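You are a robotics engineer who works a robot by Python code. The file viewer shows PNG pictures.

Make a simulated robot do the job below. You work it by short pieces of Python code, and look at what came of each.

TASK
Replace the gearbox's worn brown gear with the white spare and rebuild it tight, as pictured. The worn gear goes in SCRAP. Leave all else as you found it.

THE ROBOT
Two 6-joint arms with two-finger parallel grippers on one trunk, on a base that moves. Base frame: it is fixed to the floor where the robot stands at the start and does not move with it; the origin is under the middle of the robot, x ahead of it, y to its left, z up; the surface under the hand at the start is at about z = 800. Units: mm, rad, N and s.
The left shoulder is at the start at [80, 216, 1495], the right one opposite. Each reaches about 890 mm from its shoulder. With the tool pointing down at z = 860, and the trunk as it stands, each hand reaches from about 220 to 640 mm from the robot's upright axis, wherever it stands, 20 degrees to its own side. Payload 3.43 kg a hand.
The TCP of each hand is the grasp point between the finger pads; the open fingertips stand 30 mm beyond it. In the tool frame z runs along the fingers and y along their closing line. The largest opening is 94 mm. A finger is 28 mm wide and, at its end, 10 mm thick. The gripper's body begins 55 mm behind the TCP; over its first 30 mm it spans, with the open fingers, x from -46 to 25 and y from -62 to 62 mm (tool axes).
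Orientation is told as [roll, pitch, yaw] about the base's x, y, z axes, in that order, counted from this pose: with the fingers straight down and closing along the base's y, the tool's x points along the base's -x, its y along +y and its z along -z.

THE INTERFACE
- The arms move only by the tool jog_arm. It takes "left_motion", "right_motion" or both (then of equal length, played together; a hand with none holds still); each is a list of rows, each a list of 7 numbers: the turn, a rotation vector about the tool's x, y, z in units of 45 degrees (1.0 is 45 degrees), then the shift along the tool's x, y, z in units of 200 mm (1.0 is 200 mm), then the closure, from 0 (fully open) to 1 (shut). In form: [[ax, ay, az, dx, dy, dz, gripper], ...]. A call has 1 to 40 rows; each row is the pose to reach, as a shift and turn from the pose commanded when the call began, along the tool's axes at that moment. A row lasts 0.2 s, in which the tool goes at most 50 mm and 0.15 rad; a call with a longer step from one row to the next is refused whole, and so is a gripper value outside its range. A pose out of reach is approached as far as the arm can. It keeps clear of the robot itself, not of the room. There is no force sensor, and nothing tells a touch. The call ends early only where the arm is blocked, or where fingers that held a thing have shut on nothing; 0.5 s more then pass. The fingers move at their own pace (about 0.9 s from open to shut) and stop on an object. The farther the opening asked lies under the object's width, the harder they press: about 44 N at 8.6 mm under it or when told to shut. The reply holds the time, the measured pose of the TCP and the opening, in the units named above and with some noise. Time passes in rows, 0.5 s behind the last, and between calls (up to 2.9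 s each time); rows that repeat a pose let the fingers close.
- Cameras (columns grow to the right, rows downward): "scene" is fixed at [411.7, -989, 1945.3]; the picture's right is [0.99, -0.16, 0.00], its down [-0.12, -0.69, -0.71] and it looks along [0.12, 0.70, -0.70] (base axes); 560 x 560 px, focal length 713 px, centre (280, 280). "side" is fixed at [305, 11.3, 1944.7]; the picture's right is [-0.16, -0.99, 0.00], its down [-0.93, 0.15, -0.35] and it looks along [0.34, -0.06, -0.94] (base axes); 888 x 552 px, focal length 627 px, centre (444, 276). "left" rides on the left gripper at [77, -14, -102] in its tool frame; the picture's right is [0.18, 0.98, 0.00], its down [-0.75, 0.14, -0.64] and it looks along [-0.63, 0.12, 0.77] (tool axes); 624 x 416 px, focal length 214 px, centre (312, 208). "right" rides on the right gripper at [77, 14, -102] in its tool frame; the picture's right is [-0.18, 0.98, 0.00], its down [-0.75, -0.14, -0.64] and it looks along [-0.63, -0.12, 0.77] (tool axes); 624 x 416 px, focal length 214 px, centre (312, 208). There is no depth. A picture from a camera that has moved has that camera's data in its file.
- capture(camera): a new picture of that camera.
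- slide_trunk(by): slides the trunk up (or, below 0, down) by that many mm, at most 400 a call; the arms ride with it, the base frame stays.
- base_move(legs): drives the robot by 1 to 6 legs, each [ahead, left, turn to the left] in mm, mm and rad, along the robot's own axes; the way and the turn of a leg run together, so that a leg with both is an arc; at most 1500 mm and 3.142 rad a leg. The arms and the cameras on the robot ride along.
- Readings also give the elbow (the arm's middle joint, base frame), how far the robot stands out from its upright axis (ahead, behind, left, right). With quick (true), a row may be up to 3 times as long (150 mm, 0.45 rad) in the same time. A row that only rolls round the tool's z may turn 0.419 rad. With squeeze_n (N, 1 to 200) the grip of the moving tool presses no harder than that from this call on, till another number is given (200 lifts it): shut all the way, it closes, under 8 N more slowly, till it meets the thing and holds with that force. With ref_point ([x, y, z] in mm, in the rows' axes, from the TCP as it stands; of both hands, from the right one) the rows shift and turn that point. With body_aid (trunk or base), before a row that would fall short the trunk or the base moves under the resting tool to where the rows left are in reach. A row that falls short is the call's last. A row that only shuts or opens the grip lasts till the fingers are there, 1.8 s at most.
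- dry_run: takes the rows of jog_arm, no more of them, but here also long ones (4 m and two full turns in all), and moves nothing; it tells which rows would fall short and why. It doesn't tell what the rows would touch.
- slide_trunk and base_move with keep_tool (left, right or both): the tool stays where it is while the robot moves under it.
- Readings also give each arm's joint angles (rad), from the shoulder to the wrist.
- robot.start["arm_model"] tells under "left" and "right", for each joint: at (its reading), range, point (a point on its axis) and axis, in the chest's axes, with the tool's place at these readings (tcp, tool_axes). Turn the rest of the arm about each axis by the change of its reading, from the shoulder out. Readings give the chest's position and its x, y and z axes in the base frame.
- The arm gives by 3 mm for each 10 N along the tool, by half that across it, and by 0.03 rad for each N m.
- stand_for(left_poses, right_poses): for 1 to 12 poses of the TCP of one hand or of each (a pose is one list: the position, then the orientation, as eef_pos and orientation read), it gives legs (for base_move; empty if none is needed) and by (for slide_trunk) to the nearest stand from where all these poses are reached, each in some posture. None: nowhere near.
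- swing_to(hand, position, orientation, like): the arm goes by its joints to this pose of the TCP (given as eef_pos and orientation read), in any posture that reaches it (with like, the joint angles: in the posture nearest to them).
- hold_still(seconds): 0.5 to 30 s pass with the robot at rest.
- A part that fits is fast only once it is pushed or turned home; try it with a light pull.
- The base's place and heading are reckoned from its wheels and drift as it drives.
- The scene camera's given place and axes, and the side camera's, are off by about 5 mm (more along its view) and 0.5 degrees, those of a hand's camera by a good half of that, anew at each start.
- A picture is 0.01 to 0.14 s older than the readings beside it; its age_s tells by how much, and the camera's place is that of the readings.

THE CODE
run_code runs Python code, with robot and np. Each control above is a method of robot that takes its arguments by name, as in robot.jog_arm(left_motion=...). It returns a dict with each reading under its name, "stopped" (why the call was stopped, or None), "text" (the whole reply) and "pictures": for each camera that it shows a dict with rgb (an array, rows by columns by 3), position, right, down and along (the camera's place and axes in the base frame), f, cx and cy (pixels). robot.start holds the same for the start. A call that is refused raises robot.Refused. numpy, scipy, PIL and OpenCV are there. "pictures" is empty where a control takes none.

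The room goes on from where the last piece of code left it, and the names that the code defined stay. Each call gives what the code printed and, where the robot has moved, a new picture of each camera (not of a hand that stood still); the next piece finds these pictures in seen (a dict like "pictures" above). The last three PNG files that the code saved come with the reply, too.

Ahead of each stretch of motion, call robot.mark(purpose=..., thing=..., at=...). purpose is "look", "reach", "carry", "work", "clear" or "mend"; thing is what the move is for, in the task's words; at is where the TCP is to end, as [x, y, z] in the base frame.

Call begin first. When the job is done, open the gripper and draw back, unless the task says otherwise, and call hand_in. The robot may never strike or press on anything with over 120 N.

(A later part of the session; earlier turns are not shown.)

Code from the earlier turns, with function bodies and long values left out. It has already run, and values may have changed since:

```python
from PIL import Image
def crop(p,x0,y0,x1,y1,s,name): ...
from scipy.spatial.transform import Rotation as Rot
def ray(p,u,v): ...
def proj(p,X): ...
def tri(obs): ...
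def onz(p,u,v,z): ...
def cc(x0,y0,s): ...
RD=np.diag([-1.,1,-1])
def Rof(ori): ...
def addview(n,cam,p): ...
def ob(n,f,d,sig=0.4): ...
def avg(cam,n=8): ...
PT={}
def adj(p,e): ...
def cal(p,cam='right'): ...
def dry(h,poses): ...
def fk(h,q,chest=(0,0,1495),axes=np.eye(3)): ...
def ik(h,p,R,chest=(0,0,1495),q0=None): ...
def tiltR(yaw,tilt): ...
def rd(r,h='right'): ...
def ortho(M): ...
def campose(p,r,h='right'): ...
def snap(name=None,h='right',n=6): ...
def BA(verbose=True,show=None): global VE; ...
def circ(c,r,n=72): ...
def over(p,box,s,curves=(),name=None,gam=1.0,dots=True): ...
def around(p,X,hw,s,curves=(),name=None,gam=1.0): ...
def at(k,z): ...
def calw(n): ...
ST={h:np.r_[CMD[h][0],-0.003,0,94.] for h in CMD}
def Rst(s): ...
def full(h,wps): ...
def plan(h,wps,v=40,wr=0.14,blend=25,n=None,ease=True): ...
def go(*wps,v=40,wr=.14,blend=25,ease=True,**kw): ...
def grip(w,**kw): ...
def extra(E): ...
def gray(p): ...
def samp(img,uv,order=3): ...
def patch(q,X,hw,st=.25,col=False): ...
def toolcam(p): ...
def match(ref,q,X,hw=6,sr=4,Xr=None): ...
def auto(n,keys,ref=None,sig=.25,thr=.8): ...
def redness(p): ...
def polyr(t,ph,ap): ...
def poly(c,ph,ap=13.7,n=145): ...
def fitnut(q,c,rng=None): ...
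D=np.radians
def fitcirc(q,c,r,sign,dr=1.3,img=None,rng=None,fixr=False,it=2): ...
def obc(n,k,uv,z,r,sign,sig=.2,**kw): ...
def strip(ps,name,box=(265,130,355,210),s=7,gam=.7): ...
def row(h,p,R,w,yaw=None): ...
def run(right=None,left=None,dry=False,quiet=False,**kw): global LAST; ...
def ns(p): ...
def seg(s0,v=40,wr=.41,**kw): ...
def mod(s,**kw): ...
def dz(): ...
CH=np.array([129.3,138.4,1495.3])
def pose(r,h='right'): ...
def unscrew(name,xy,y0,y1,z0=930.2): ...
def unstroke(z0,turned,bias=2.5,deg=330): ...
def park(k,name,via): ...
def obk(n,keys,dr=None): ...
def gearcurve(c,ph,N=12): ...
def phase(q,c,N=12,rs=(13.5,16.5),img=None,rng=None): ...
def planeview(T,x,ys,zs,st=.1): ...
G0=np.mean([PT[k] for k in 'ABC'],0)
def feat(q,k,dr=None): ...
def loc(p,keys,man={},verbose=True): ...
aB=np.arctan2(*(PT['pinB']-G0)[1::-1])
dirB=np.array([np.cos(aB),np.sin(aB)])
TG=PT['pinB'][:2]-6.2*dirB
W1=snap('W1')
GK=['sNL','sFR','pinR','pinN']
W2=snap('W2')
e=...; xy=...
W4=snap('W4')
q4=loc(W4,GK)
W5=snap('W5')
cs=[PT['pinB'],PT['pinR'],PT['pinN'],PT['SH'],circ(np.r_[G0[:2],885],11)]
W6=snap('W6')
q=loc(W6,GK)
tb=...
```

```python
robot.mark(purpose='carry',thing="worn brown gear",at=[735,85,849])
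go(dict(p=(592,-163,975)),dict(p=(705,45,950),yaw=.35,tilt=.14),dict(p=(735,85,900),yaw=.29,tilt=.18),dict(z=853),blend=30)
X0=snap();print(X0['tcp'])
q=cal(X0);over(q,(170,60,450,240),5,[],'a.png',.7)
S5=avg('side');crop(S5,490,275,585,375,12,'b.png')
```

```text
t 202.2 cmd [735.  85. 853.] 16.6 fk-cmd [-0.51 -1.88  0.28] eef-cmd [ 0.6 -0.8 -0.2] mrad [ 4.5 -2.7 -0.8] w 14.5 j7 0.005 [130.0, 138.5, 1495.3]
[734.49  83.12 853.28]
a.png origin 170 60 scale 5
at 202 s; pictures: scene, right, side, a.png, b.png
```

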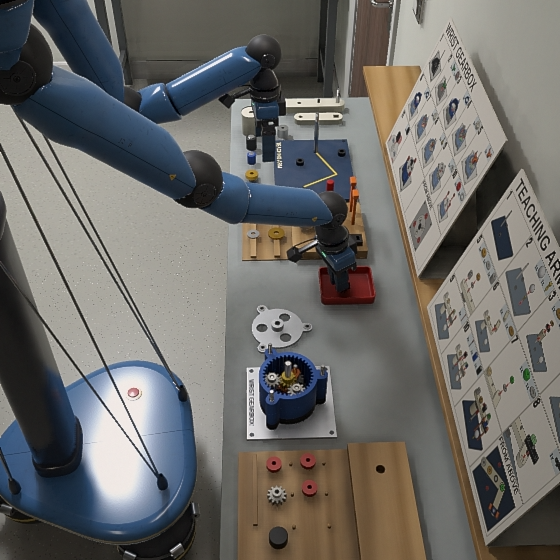

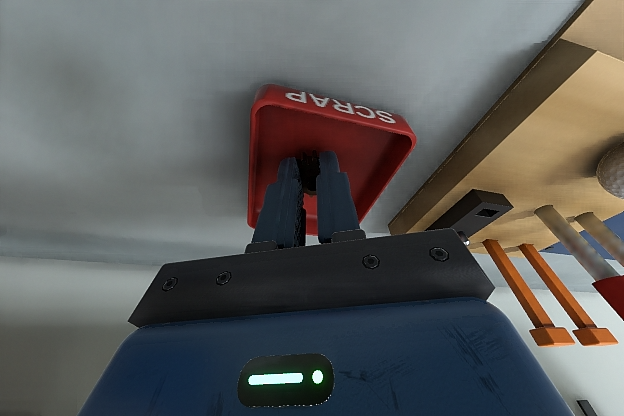

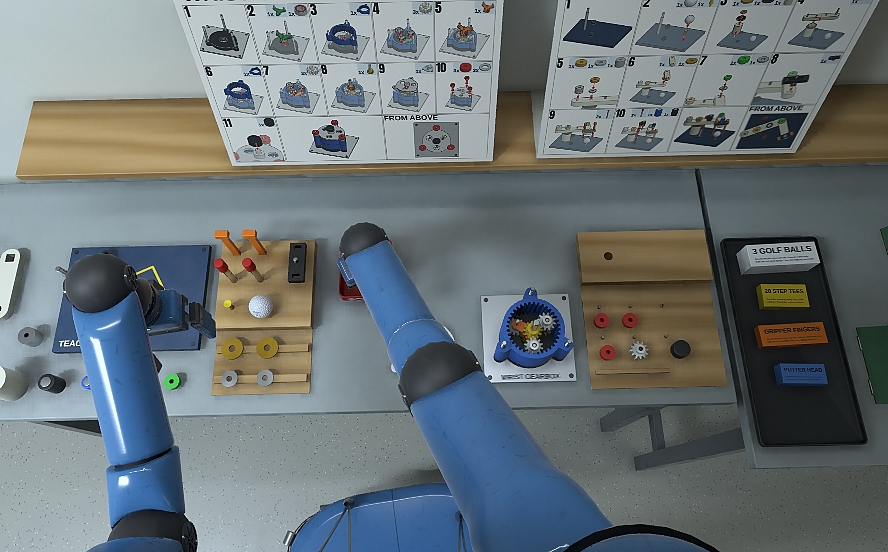

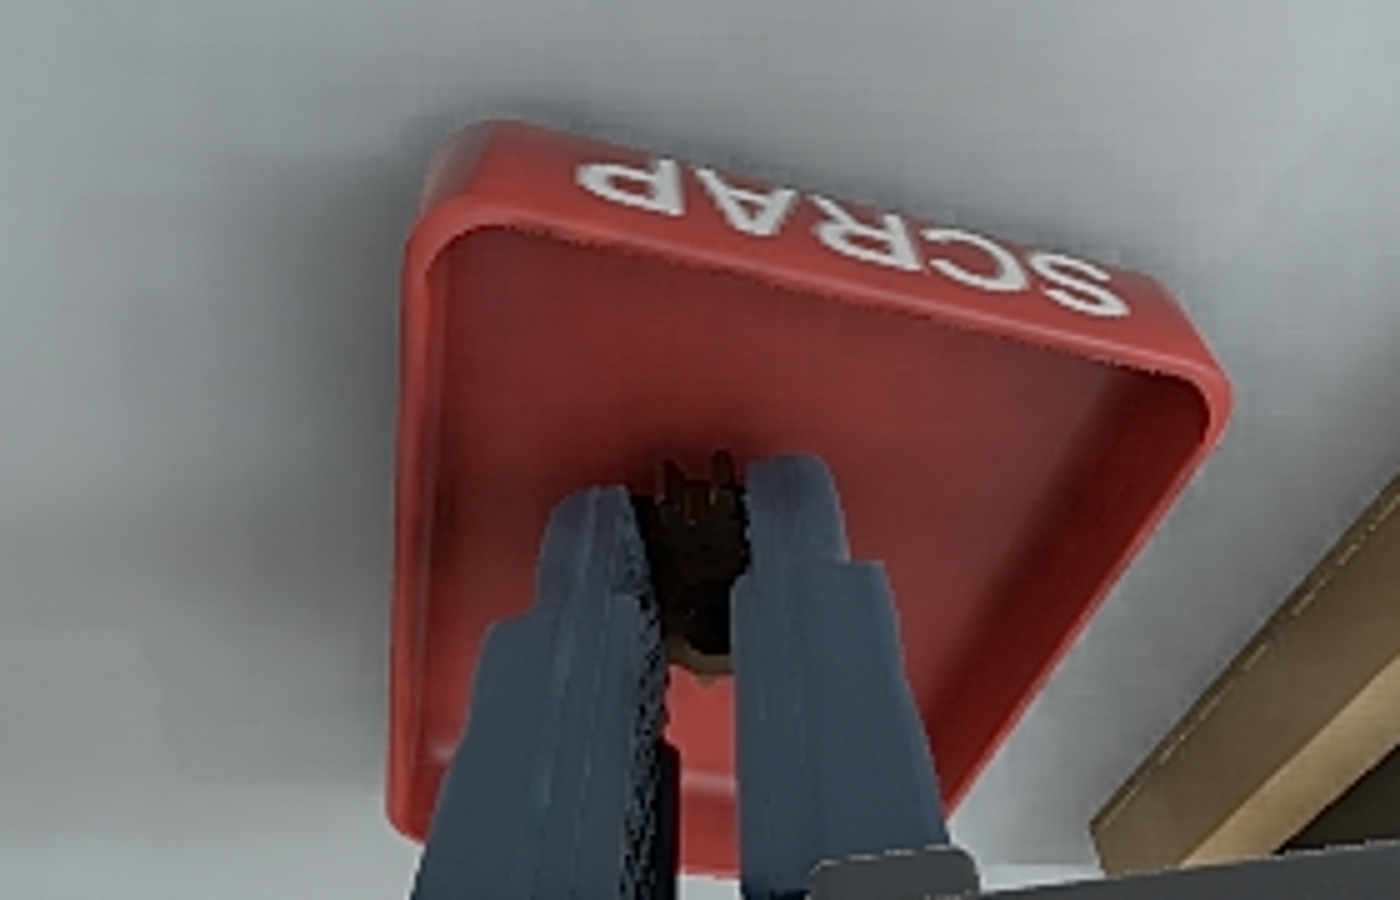

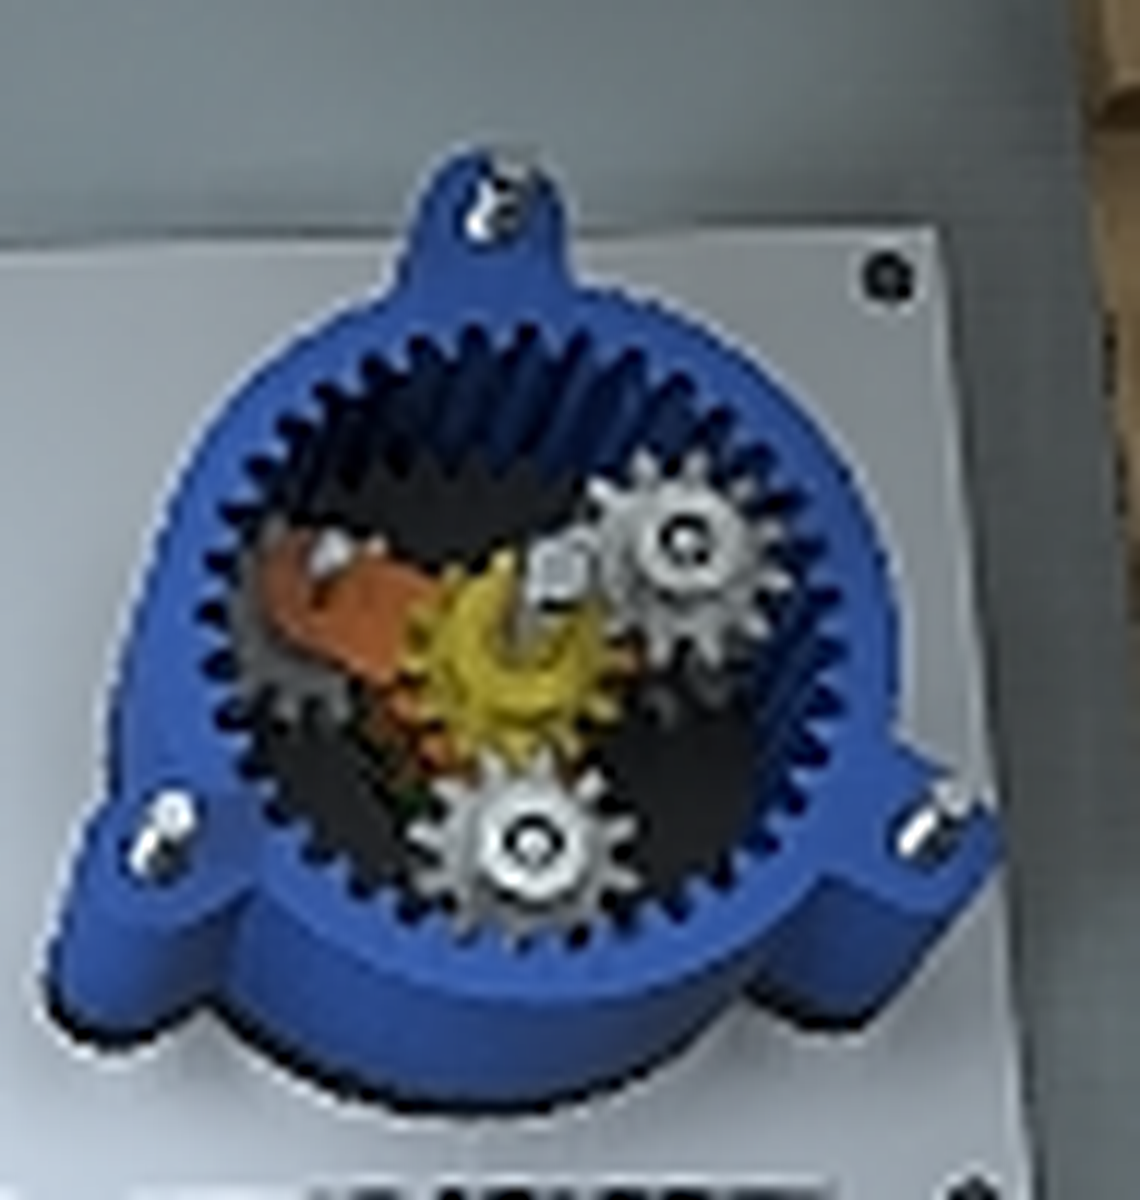

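```python
s=mod(ST['right'],z=849.5);run([mod(s,z=851),s,mod(s,w=26)])
X1=snap()
ySP=D(37.1);TS=PT['SP'][:2]-6.2*np.array([np.cos(ySP),np.sin(ySP)])
robot.mark(purpose='reach',thing="white spare gear",at=[*TS,848.4])
go(dict(p=(725,82,905)),dict(p=(660,-30,985),tilt=.1,yaw=.38),dict(p=(535,-320,985),tilt=0,yaw=.58),dict(p=(TS[0]+1,TS[1],925),yaw=ySP),dict(z=864),blend=45,v=45)
Y0=snap('Y0');q=cal(Y0)
c,r_,e=fitcirc(q,PT['SP'],4.25,1,dr=2,it=3);print(c,r_,e,Y0['tcp'],'in tool',Y0['R'].T@(c-Y0['tcp']))
rngf=lambda a:np.abs(np.sin(D(a)-ySP))<.5
print(phase(q,np.r_[c[:2],816.4],rng=rngf),phase(calw('N8'),at('SP',816.4)),phase(calw('PA'),at('SP',816.4)))
around(q,c,45,12,[gearcurve(np.r_[c[:2],816.4],23.3),circ(c,8),circ(c,4.25)],'a.png',.9)
S6=avg('side');crop(S6,325,225,475,390,7,'b.png')
```

```text
t 203.2 cmd [735.   85.  849.5] 16.6 fk-cmd [-1.61 -1.08 -0.09] eef-cmd [ 1.   0.1 -1.2] mrad [3.6 0.2 1.1] w 25.5 j7 0.005 [129.9, 138.4, 1495.3]
t 207.0 cmd [ 511.63 -391.42  864.  ] 37.1 fk-cmd [-0.73 -0.51 -0.07] eef-cmd [-0.13 -0.18 -0.7 ] mrad [-2.9  0.  -5.9] w 25.5 j7 -1.445 [130.0, 138.3, 1495.3]
[ 516.55 -388.59  825.37] 4.1573616163610145 0.05256861352356612 [ 510.9  -391.92  863.93] in tool [-6.59 -0.63 38.54]
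(np.float64(24.0070927568721), np.float64(13.102837946460347)) (np.float64(23.315369478975963), np.float64(23.02641008531549)) (np.float64(23.26602857599049), np.float64(19.422681359882258))
a.png origin 267 130 scale 12
at 207 s; pictures: scene, right, side, a.png, b.png
```

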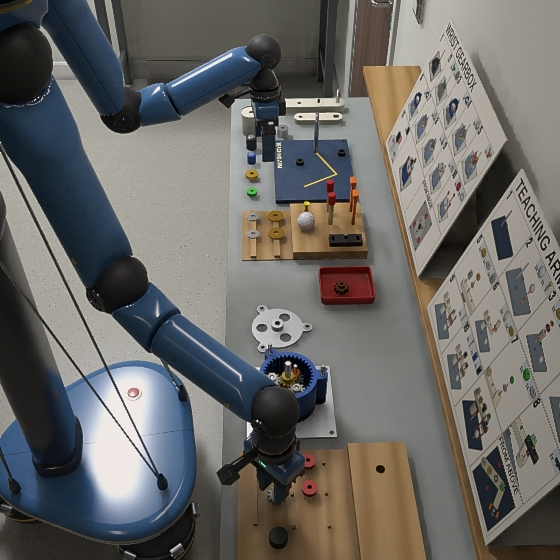

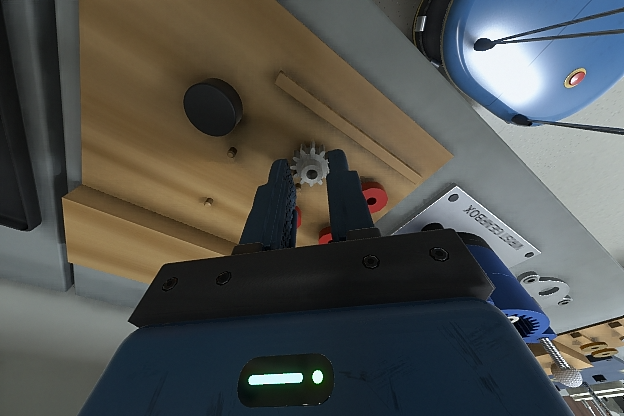

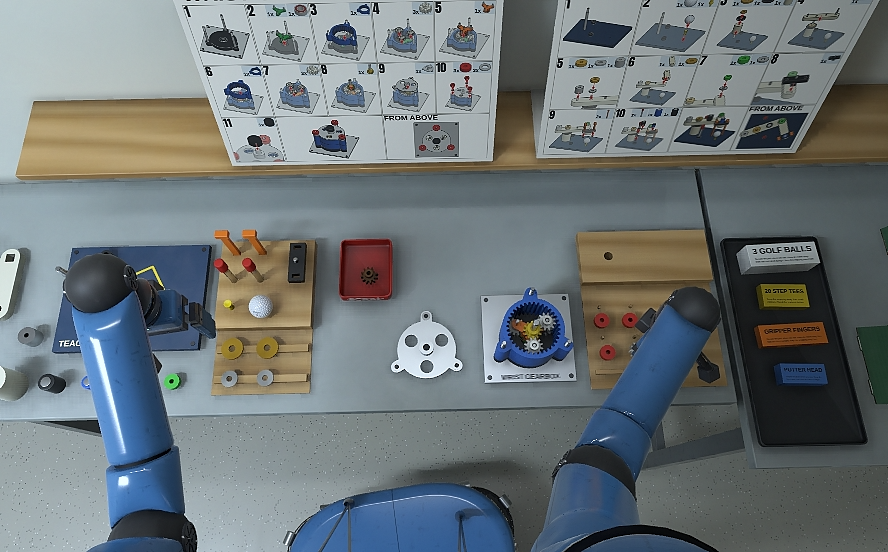

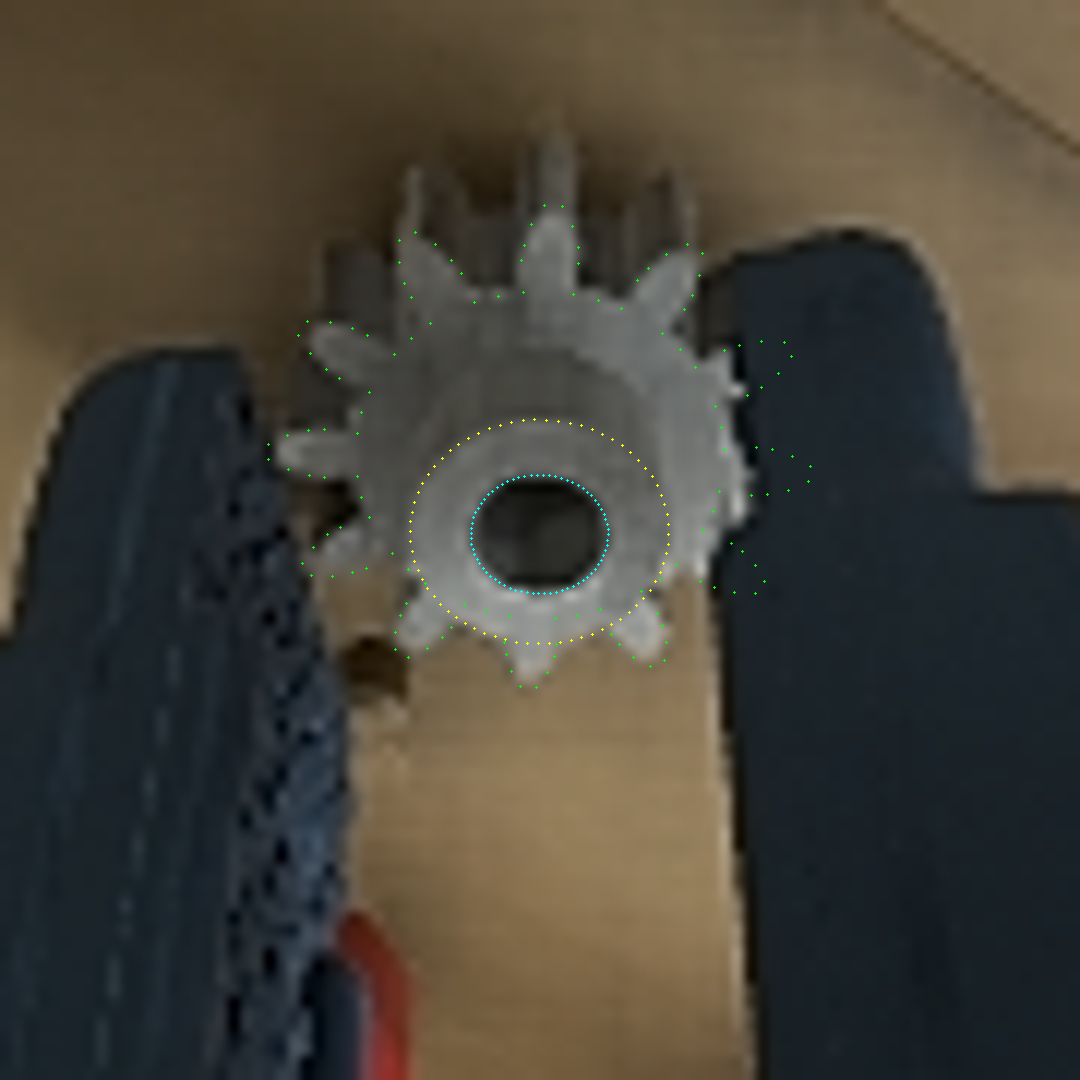

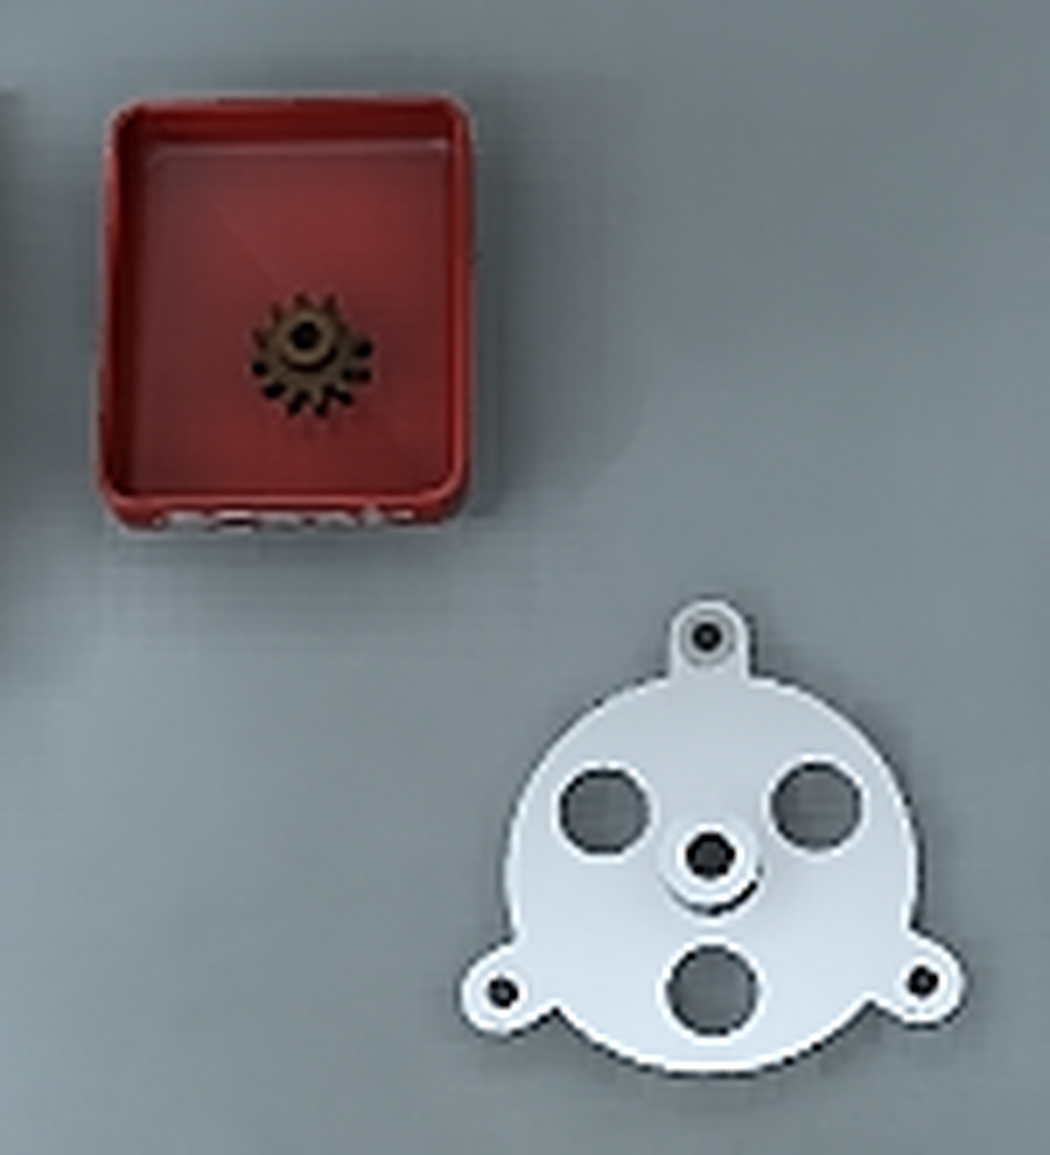

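```python
go(dict(p=(511.9,-391.6,848.4)),v=12)
Y1=snap('Y1');T=toolcam(Y1);c1=fitcirc(T,(-6.2,0,Y1['tcp'][2]-825.4),4.25,1,dr=2,it=3);print(c1)
grip(0)
Y2=snap('Y2');T=toolcam(Y2);c2=fitcirc(T,(-6.2,0,Y2['tcp'][2]-825.4),4.25,1,dr=2,it=3,rng=lambda t:np.sin(t)<.6,fixr=True);print(c2)
rg=lambda a:np.abs(np.sin(D(a+5)))<.27
for p,c in((Y1,c1),(Y2,c2)): print(phase(toolcam(p),c[0]+[0,0,9],rng=rg))
Image.fromarray(np.hstack([over(toolcam(p),(280,140,340,210),9,[circ(c[0],4.25),gearcurve(c[0]+[0,0,9],13.8)],None,.6) for p,c in((Y1,c1),(Y2,c2),(W6,[np.array([-6.2,0,23])]))])).save('a.png')
```

```text
t 208.0 cmd [ 511.9 -391.6  848.4] 37.1 fk-cmd [-1.89 -0.65 -0.23] eef-cmd [-1.  -0.1 -0.6] mrad [-2.9  0.  -7.8] w 25.5 j7 -1.445 [129.8, 138.3, 1495.3]
(array([-6.05,  0.47, 22.77]), np.float64(4.176175194632388), np.float64(0.05041442242286287))
t 209.0 cmd [ 511.9 -391.6  848.4] 37.1 fk-cmd [-0.65 -0.97  0.04] eef-cmd [-0.8 -0.2 -0.8] mrad [-5.  -0.7  3.5] w 14.6 j7 -1.454 [129.8, 138.3, 1495.3]
(array([-6.67,  0.02, 23.04]), np.float64(4.25), np.float64(0.08821571069747014))
(np.float64(12.878173574561238), np.float64(5.846717669892759))
(np.float64(6.525038896931281), np.float64(6.330887752931572))
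at 209 s; pictures: scene, right, side, a.png
```

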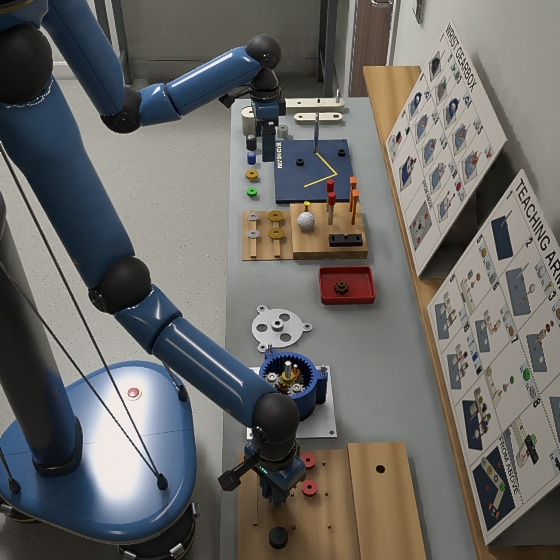

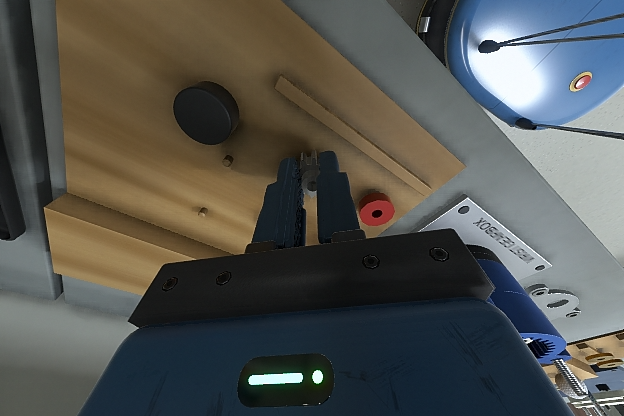

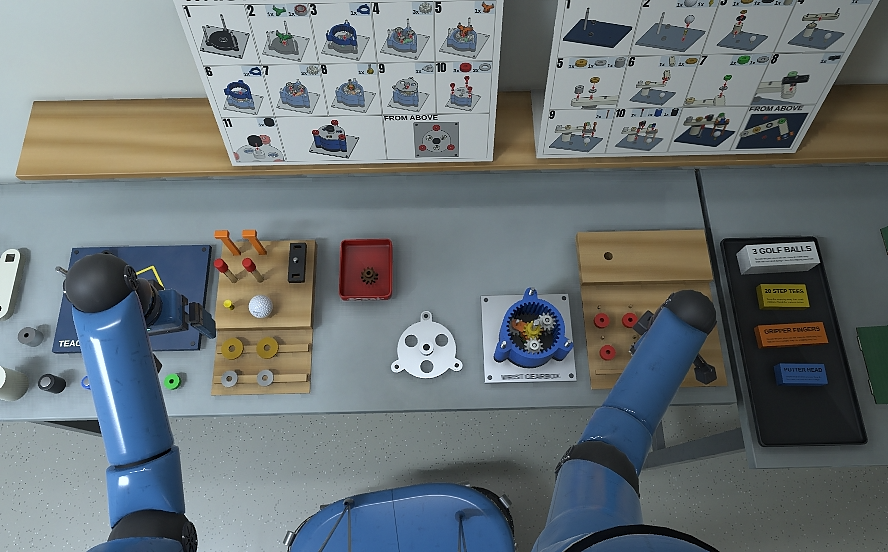

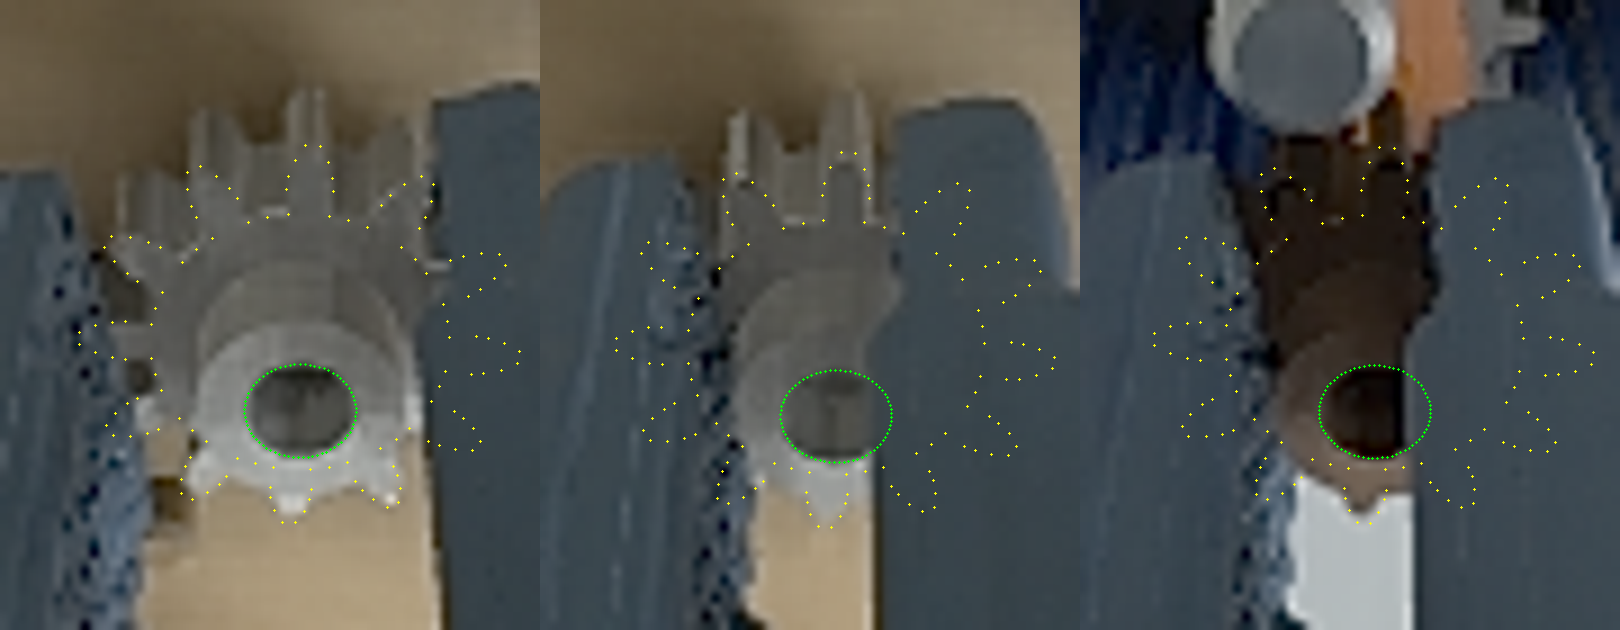

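```python
TG=PT['pinB'][:2]-6.65*dirB
robot.mark(purpose='carry',thing="white spare gear",at=[*TG,907])
go(dict(z=895),dict(p=(535,-325,985),yaw=D(42)),dict(p=(TG[0]+1,TG[1],985),yaw=aB),dict(z=945),blend=22)
Y3=snap('Y3');q=loc(Y3,GK)
e=TG-q['tcp'][:2];print(e)
go(dict(p=(*(ST['right'][:2]+.6*e),935.5)),v=5)
Y4=snap('Y4');q=loc(Y4,GK);print(TG-q['tcp'][:2],np.degrees(Rot.from_matrix(q['R']@RD.T).as_rotvec()))
print(fitcirc(toolcam(Y4),(-6.6,0,23.04),4.25,1,dr=1.5,it=3,rng=lambda t:np.sin(t)<.6,fixr=True))
print('sun',phase(q,np.r_[G0[:2],875],img=q['rgbf'][...,1]-q['rgbf'][...,2],rng=lambda a:(a>140)&(a<320)),'R',phase(q,at('pinR',875)),'N',phase(q,at('pinN',875)),'ring',phase(q,np.r_[G0[:2],889],36,(44,46.5),rng=lambda a:(a>200)&(a<270)))
over(q,(215,30,395,225),6,cs,'a.png',.55)
```

```text
t 212.4 cmd [ 585.83 -172.46  945.  ] 51.8 fk-cmd [-0.68 -2.3   0.33] eef-cmd [ 0.17 -3.14  0.  ] mrad [ 1.  -3.3 -3.6] w 14.6 j7 -1.154 [129.7, 138.4, 1495.3]
vis tcp [ 584.03 -174.94  945.46] d [-1.12 -0.18  0.14  0.21  0.46  0.31] {'sNL': [0.2, 0.0], 'sFR': [0.1, -0.1], 'pinR': [-0.1, 0.1], 'pinN': [-0.1, -0.1]}
[0.8  2.48]
t 213.5 cmd [ 586.32 -170.97  935.5 ] 51.8 fk-cmd [-0.28 -1.22  0.88] eef-cmd [ 0.18 -0.03 -0.9 ] mrad [-0.9 -2.9 -4.9] w 14.6 j7 -1.145 [129.8, 138.4, 1495.3]
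vis tcp [ 585.86 -172.01  936.6 ] d [-0.17  0.18  0.22  0.43  0.37  1.28] {'sNL': [0.2, -0.0], 'sFR': [0.2, 0.0], 'pinR': [-0.2, 0.2], 'pinN': [-0.1, -0.2]}
[-1.03 -0.45] [-0.09 -0.12 51.6 ]
(array([-6.69,  0.01, 23.04]), np.float64(4.25), np.float64(0.09864461786248802))
sun (np.float64(21.57803758126176), np.float64(12.880443529577562)) R (np.float64(6.43912788177186), np.float64(18.882677889625427)) N (np.float64(7.436967023730134), np.float64(24.209598428091628)) ring (np.float64(1.8186533826836542), np.float64(17.731222841049153))
a.png origin 215 30 scale 6
at 214 s; pictures: scene, right, side, a.png
```

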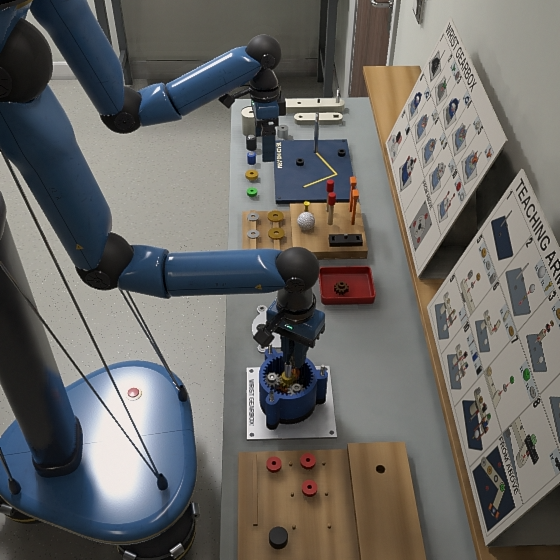

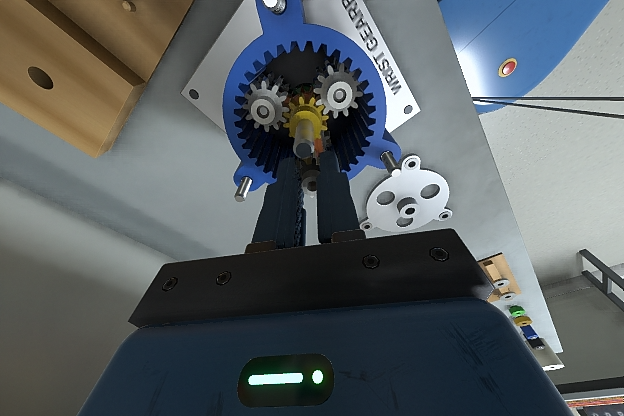

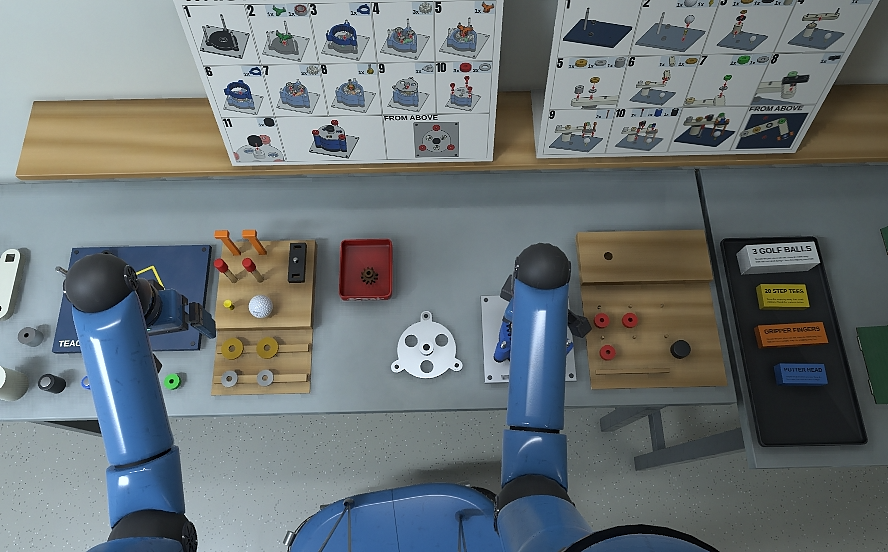

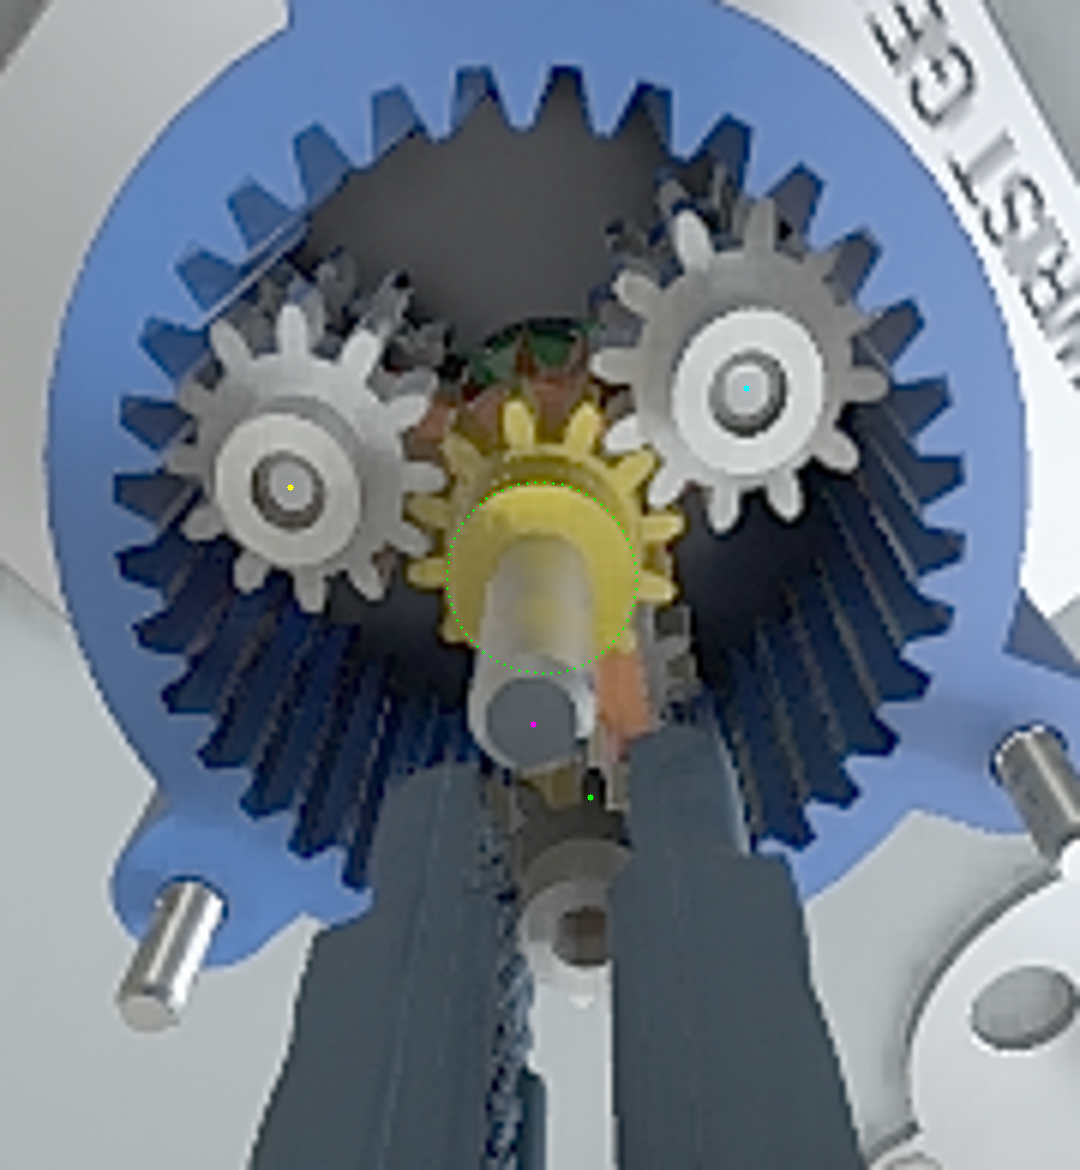

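```python
robot.mark(purpose='work',thing="white spare gear",at=[*TG,907])
go(dict(p=(585.5,-171.6,934.5)),dict(z=929),v=2.5,blend=.5)
for z in(922,915,908.5,None):
    Y5=snap();q=loc(Y5,GK);e=TG-q['tcp'][:2];print('e',e,'dz',dz())
    if dz()>1.8 or z is None: break
    go(dict(p=(*(ST['right'][:2]+.4*e),z)),v=3)
over(q,(215,50,395,235),6,cs,'a.png',.55)
```

```text
t 214.7 cmd [ 585.5 -171.6  929. ] 51.8 fk-cmd [-1.18 -2.16  0.78] eef-cmd [-0.2 -0.3 -0.1] mrad [-0.6 -1.9 -4.9] w 14.6 j7 -1.15 [129.9, 138.4, 1495.3]
vis tcp [ 585.05 -173.46  930.08] d [0.73 0.31 0.3  0.23 0.16 1.41] {'sNL': [0.1, -0.1], 'sFR': [0.1, 0.0], 'pinR': [-0.2, 0.2], 'pinN': [0.0, -0.1]}
e [-0.22  1.  ] dz 0.782898586030683
t 216.1 cmd [ 585.41 -171.2   922.  ] 51.8 fk-cmd [-0.2  -0.79  0.82] eef-cmd [ 0.99 -1.1   0.  ] mrad [-0.9 -2.9 -4.9] w 14.6 j7 -1.145 [129.8, 138.3, 1495.3]
vis tcp [ 584.88 -171.95  922.8 ] d [-0.33  0.04 -0.02  0.79 -0.06  1.51] {'sNL': [0.1, 0.1], 'sFR': [0.2, 0.2], 'pinR': [-0.2, 0.1], 'pinN': [-0.0, -0.3]}
e [-0.05 -0.51] dz 0.8209343033457799
t 217.3 cmd [ 585.39 -171.4   915.  ] 51.8 fk-cmd [-0.8  -0.83  0.16] eef-cmd [-0.39 -0.6  -0.2 ] mrad [-0.6 -1.9 -3.9] w 14.6 j7 -1.147 [129.8, 138.4, 1495.3]
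vis tcp [ 584.85 -172.26  915.43] d [ 0.25 -0.02  0.27  0.89  0.18  0.71] {'sNL': [0.2, 0.2], 'sFR': [0.2, 0.1], 'pinR': [-0.2, -0.0], 'pinN': [-0.0, -0.1]}
e [-0.01 -0.2 ] dz 0.15656695936468168
t 218.4 cmd [ 585.39 -171.48  908.5 ] 51.8 fk-cmd [-1.25 -0.24  0.91] eef-cmd [ 0.41 -0.82 -0.2 ] mrad [-0.4 -0.9 -4.9] w 14.6 j7 -1.145 [129.9, 138.4, 1495.3]
vis tcp [ 584.89 -172.02  909.69] d [ 0.75 -0.3   0.27  0.79  0.    1.35] {'sNL': [0.2, 0.1], 'sFR': [0.2, 0.3], 'pinR': [-0.3, -0.2]}
e [-0.05 -0.44] dz 0.9146234198128695
a.png origin 215 50 scale 6
at 218 s; pictures: scene, right, side, a.png
```

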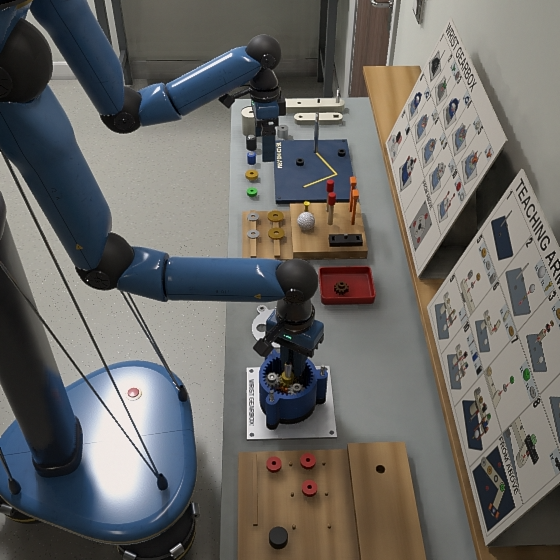

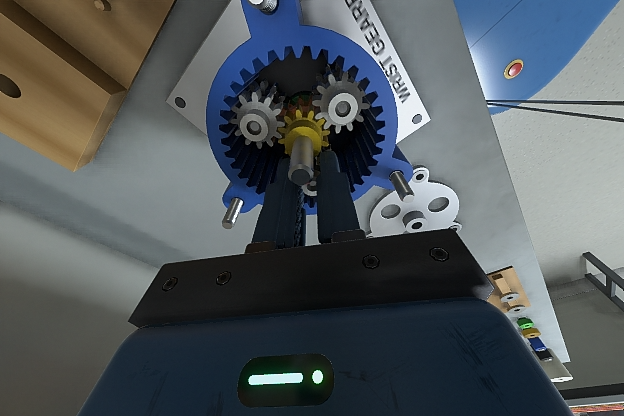

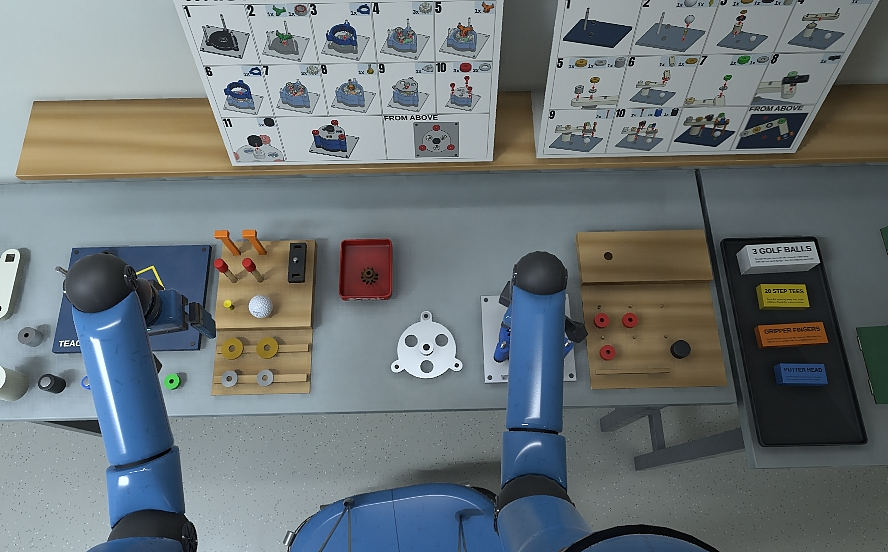

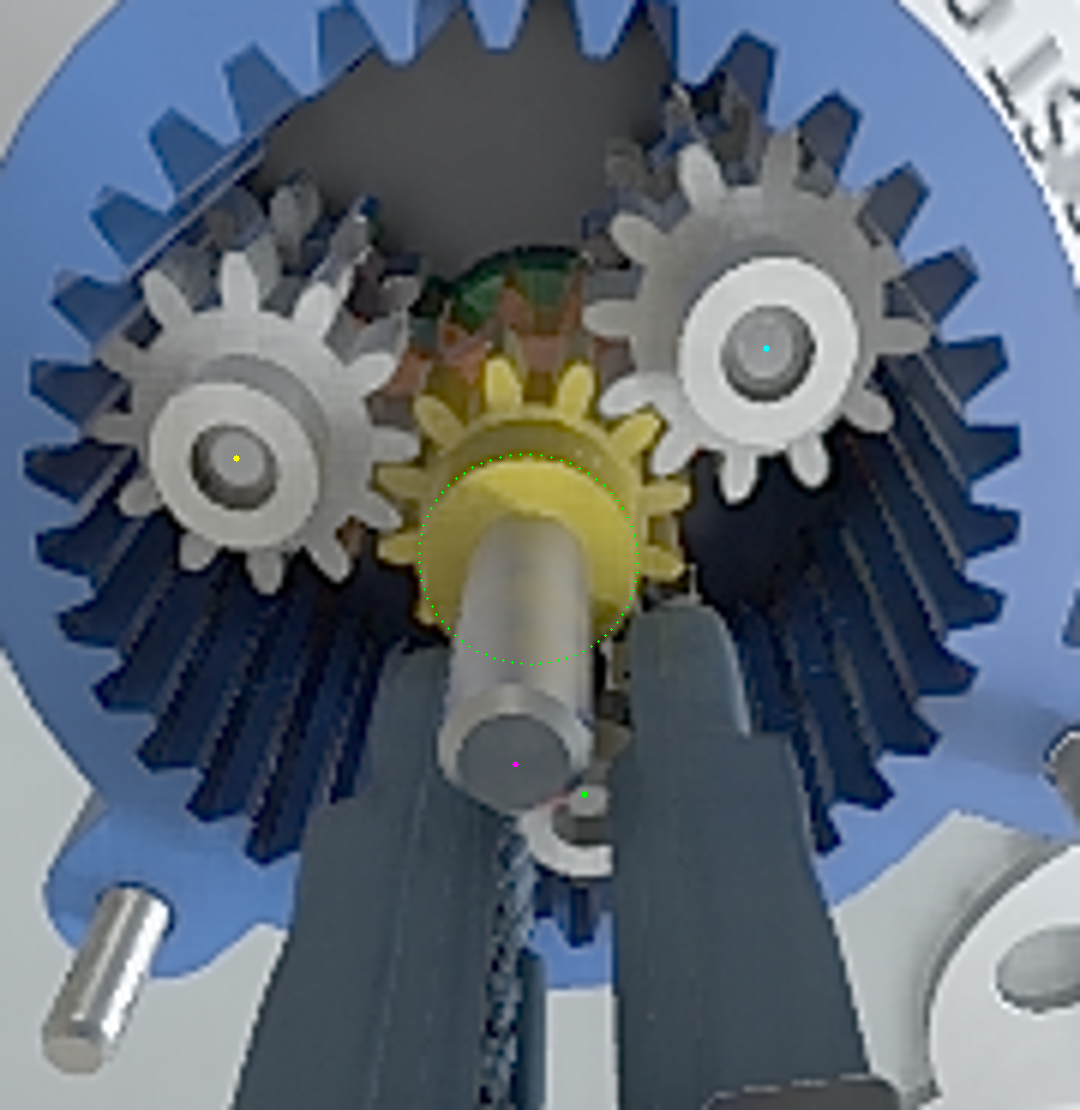

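```python
go(dict(z=903.5),v=2)
Y6=snap();q=loc(Y6,GK)
print(fitcirc(toolcam(Y6),(-6.6,0,23.04),4.25,1,dr=1.5,it=3,rng=lambda t:(np.sin(t)<.6)&(np.cos(t)<0),fixr=True))
Image.fromarray(np.hstack([over(z,(280,150,340,210),12,[PT['pinB'],circ(at('pinB',884),8)],None,.55) for z in(q4,q)])).save('a.png')
```

```text
t 219.6 cmd [ 585.39 -171.48  903.5 ] 51.8 fk-cmd [ 0.86 -1.17  2.83] eef-cmd [-0.09 -1.22  2.4 ] mrad [-0.9 -2.9 -3.9] w 14.6 j7 -1.147 [129.2, 139.4, 1495.2]
vis tcp [ 585.05 -172.46  906.56] d [-1.2   0.19  0.23  0.19  0.21  0.76] {'sNL': [0.1, -0.0], 'sFR': [0.0, 0.1], 'pinR': [-0.1, -0.0]}
(array([-6.56, -0.13, 23.04]), np.float64(4.25), np.float64(0.05289737106120951))
at 220 s; pictures: scene, right, side, a.png
```

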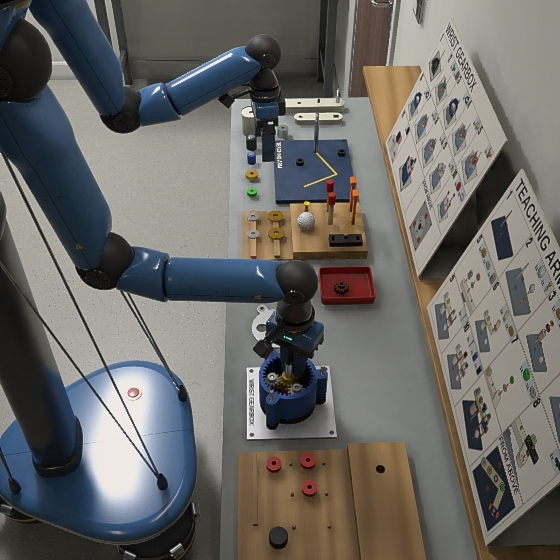

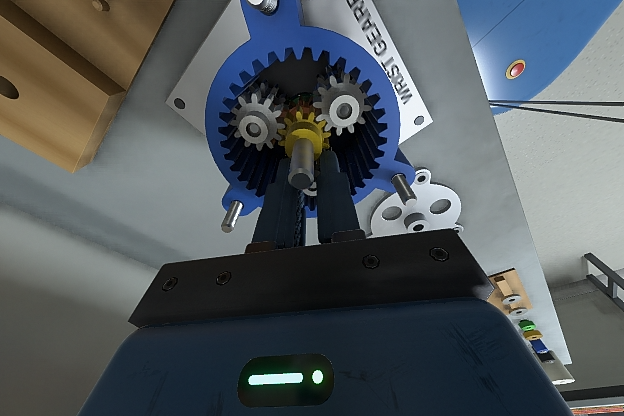

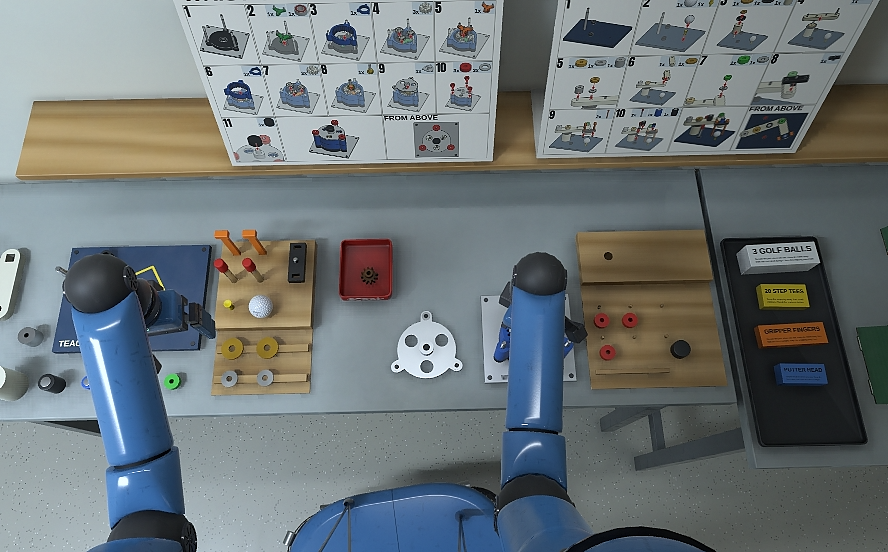

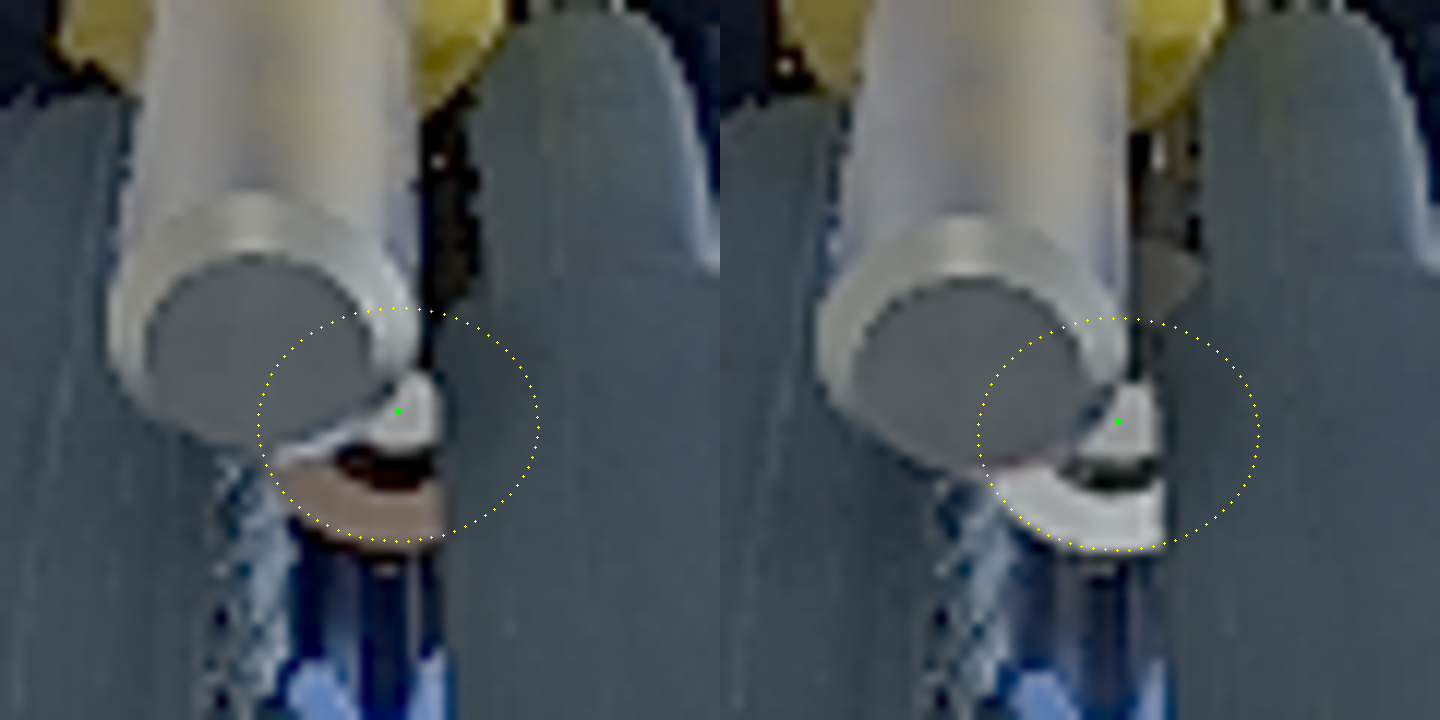

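```python
robot.mark(purpose='clear',thing="white spare gear",at=[585.4,-171.5,930])
s=mod(ST['right'],z=906.3);run([s,mod(s,w=19)])
Y7=snap();q=loc(Y7,GK)
go(dict(z=930),v=8)
Y8=snap();q=loc(Y8,GK)
Image.fromarray(np.hstack([over(z,(225,50,385,205),5,[PT['pinB'],circ(at('pinB',884),8),PT['SH']],None,.6) for z in(loc(W1,GK),q)])).save('a.png')
robot.mark(purpose='reach',thing="gearbox's cover",at=[585,0,838.5])
go(dict(p=(592,-160,962)),dict(p=(586,-20,955),yaw=D(10),w=38),dict(p=(585,0,880),yaw=D(-8)),dict(z=852),blend=30)
Z0=snap('Z0')
S7=avg('side');crop(S7,490,275,585,375,12,'b.png')
over(Z0,(170,50,450,250),5,[],'c.png',.9)
```

```text
t 220.5 cmd [ 585.39 -171.48  906.3 ] 51.8 fk-cmd [ 0.39 -1.07  0.21] eef-cmd [ 0.01 -1.22 -0.6 ] mrad [-3.  -3.3 -5. ] w 18.9 j7 -1.145 [130.6, 139.1, 1495.9]
vis tcp [ 585.22 -172.06  906.54] d [-0.55  0.5   0.04  0.31  0.81  1.36] {'sNL': [0.1, -0.2], 'sFR': [0.3, -0.1], 'pinR': [-0.2, 0.2]}
t 222.0 cmd [ 585.39 -171.48  930.  ] 51.8 fk-cmd [-1.27 -1.05 -0.03] eef-cmd [-0.39 -0.22 -0.5 ] mrad [-2.8 -2.4 -4.1] w 18.9 j7 -1.147 [130.7, 139.0, 1495.9]
vis tcp [ 584.36 -172.95  929.87] d [ 0.25 -0.42 -0.1   0.37  0.2   0.64] {'sNL': [0.1, 0.0], 'sFR': [0.2, -0.0], 'pinR': [-0.1, 0.1], 'pinN': [-0.1, -0.1]}
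vis tcp [ 584.09 -172.35  922.42] d [-0.47 -0.13 -0.01  0.02  0.56  0.08] {'sNL': [0.1, -0.1], 'sFR': [0.1, -0.2], 'pinR': [-0.1, 0.1], 'pinN': [-0.0, 0.1]}
t 224.7 cmd [585.   0. 852.] -8.0 fk-cmd [-0.03 -1.78  0.74] eef-cmd [ 0.8 -1.9  0.4] mrad [-1.9 -1.3 -0.8] w 37.9 j7 0.34 [130.6, 138.9, 1495.9]
c.png origin 170 50 scale 5
at 225 s; pictures: scene, right, side, a.png, b.png, c.png
```

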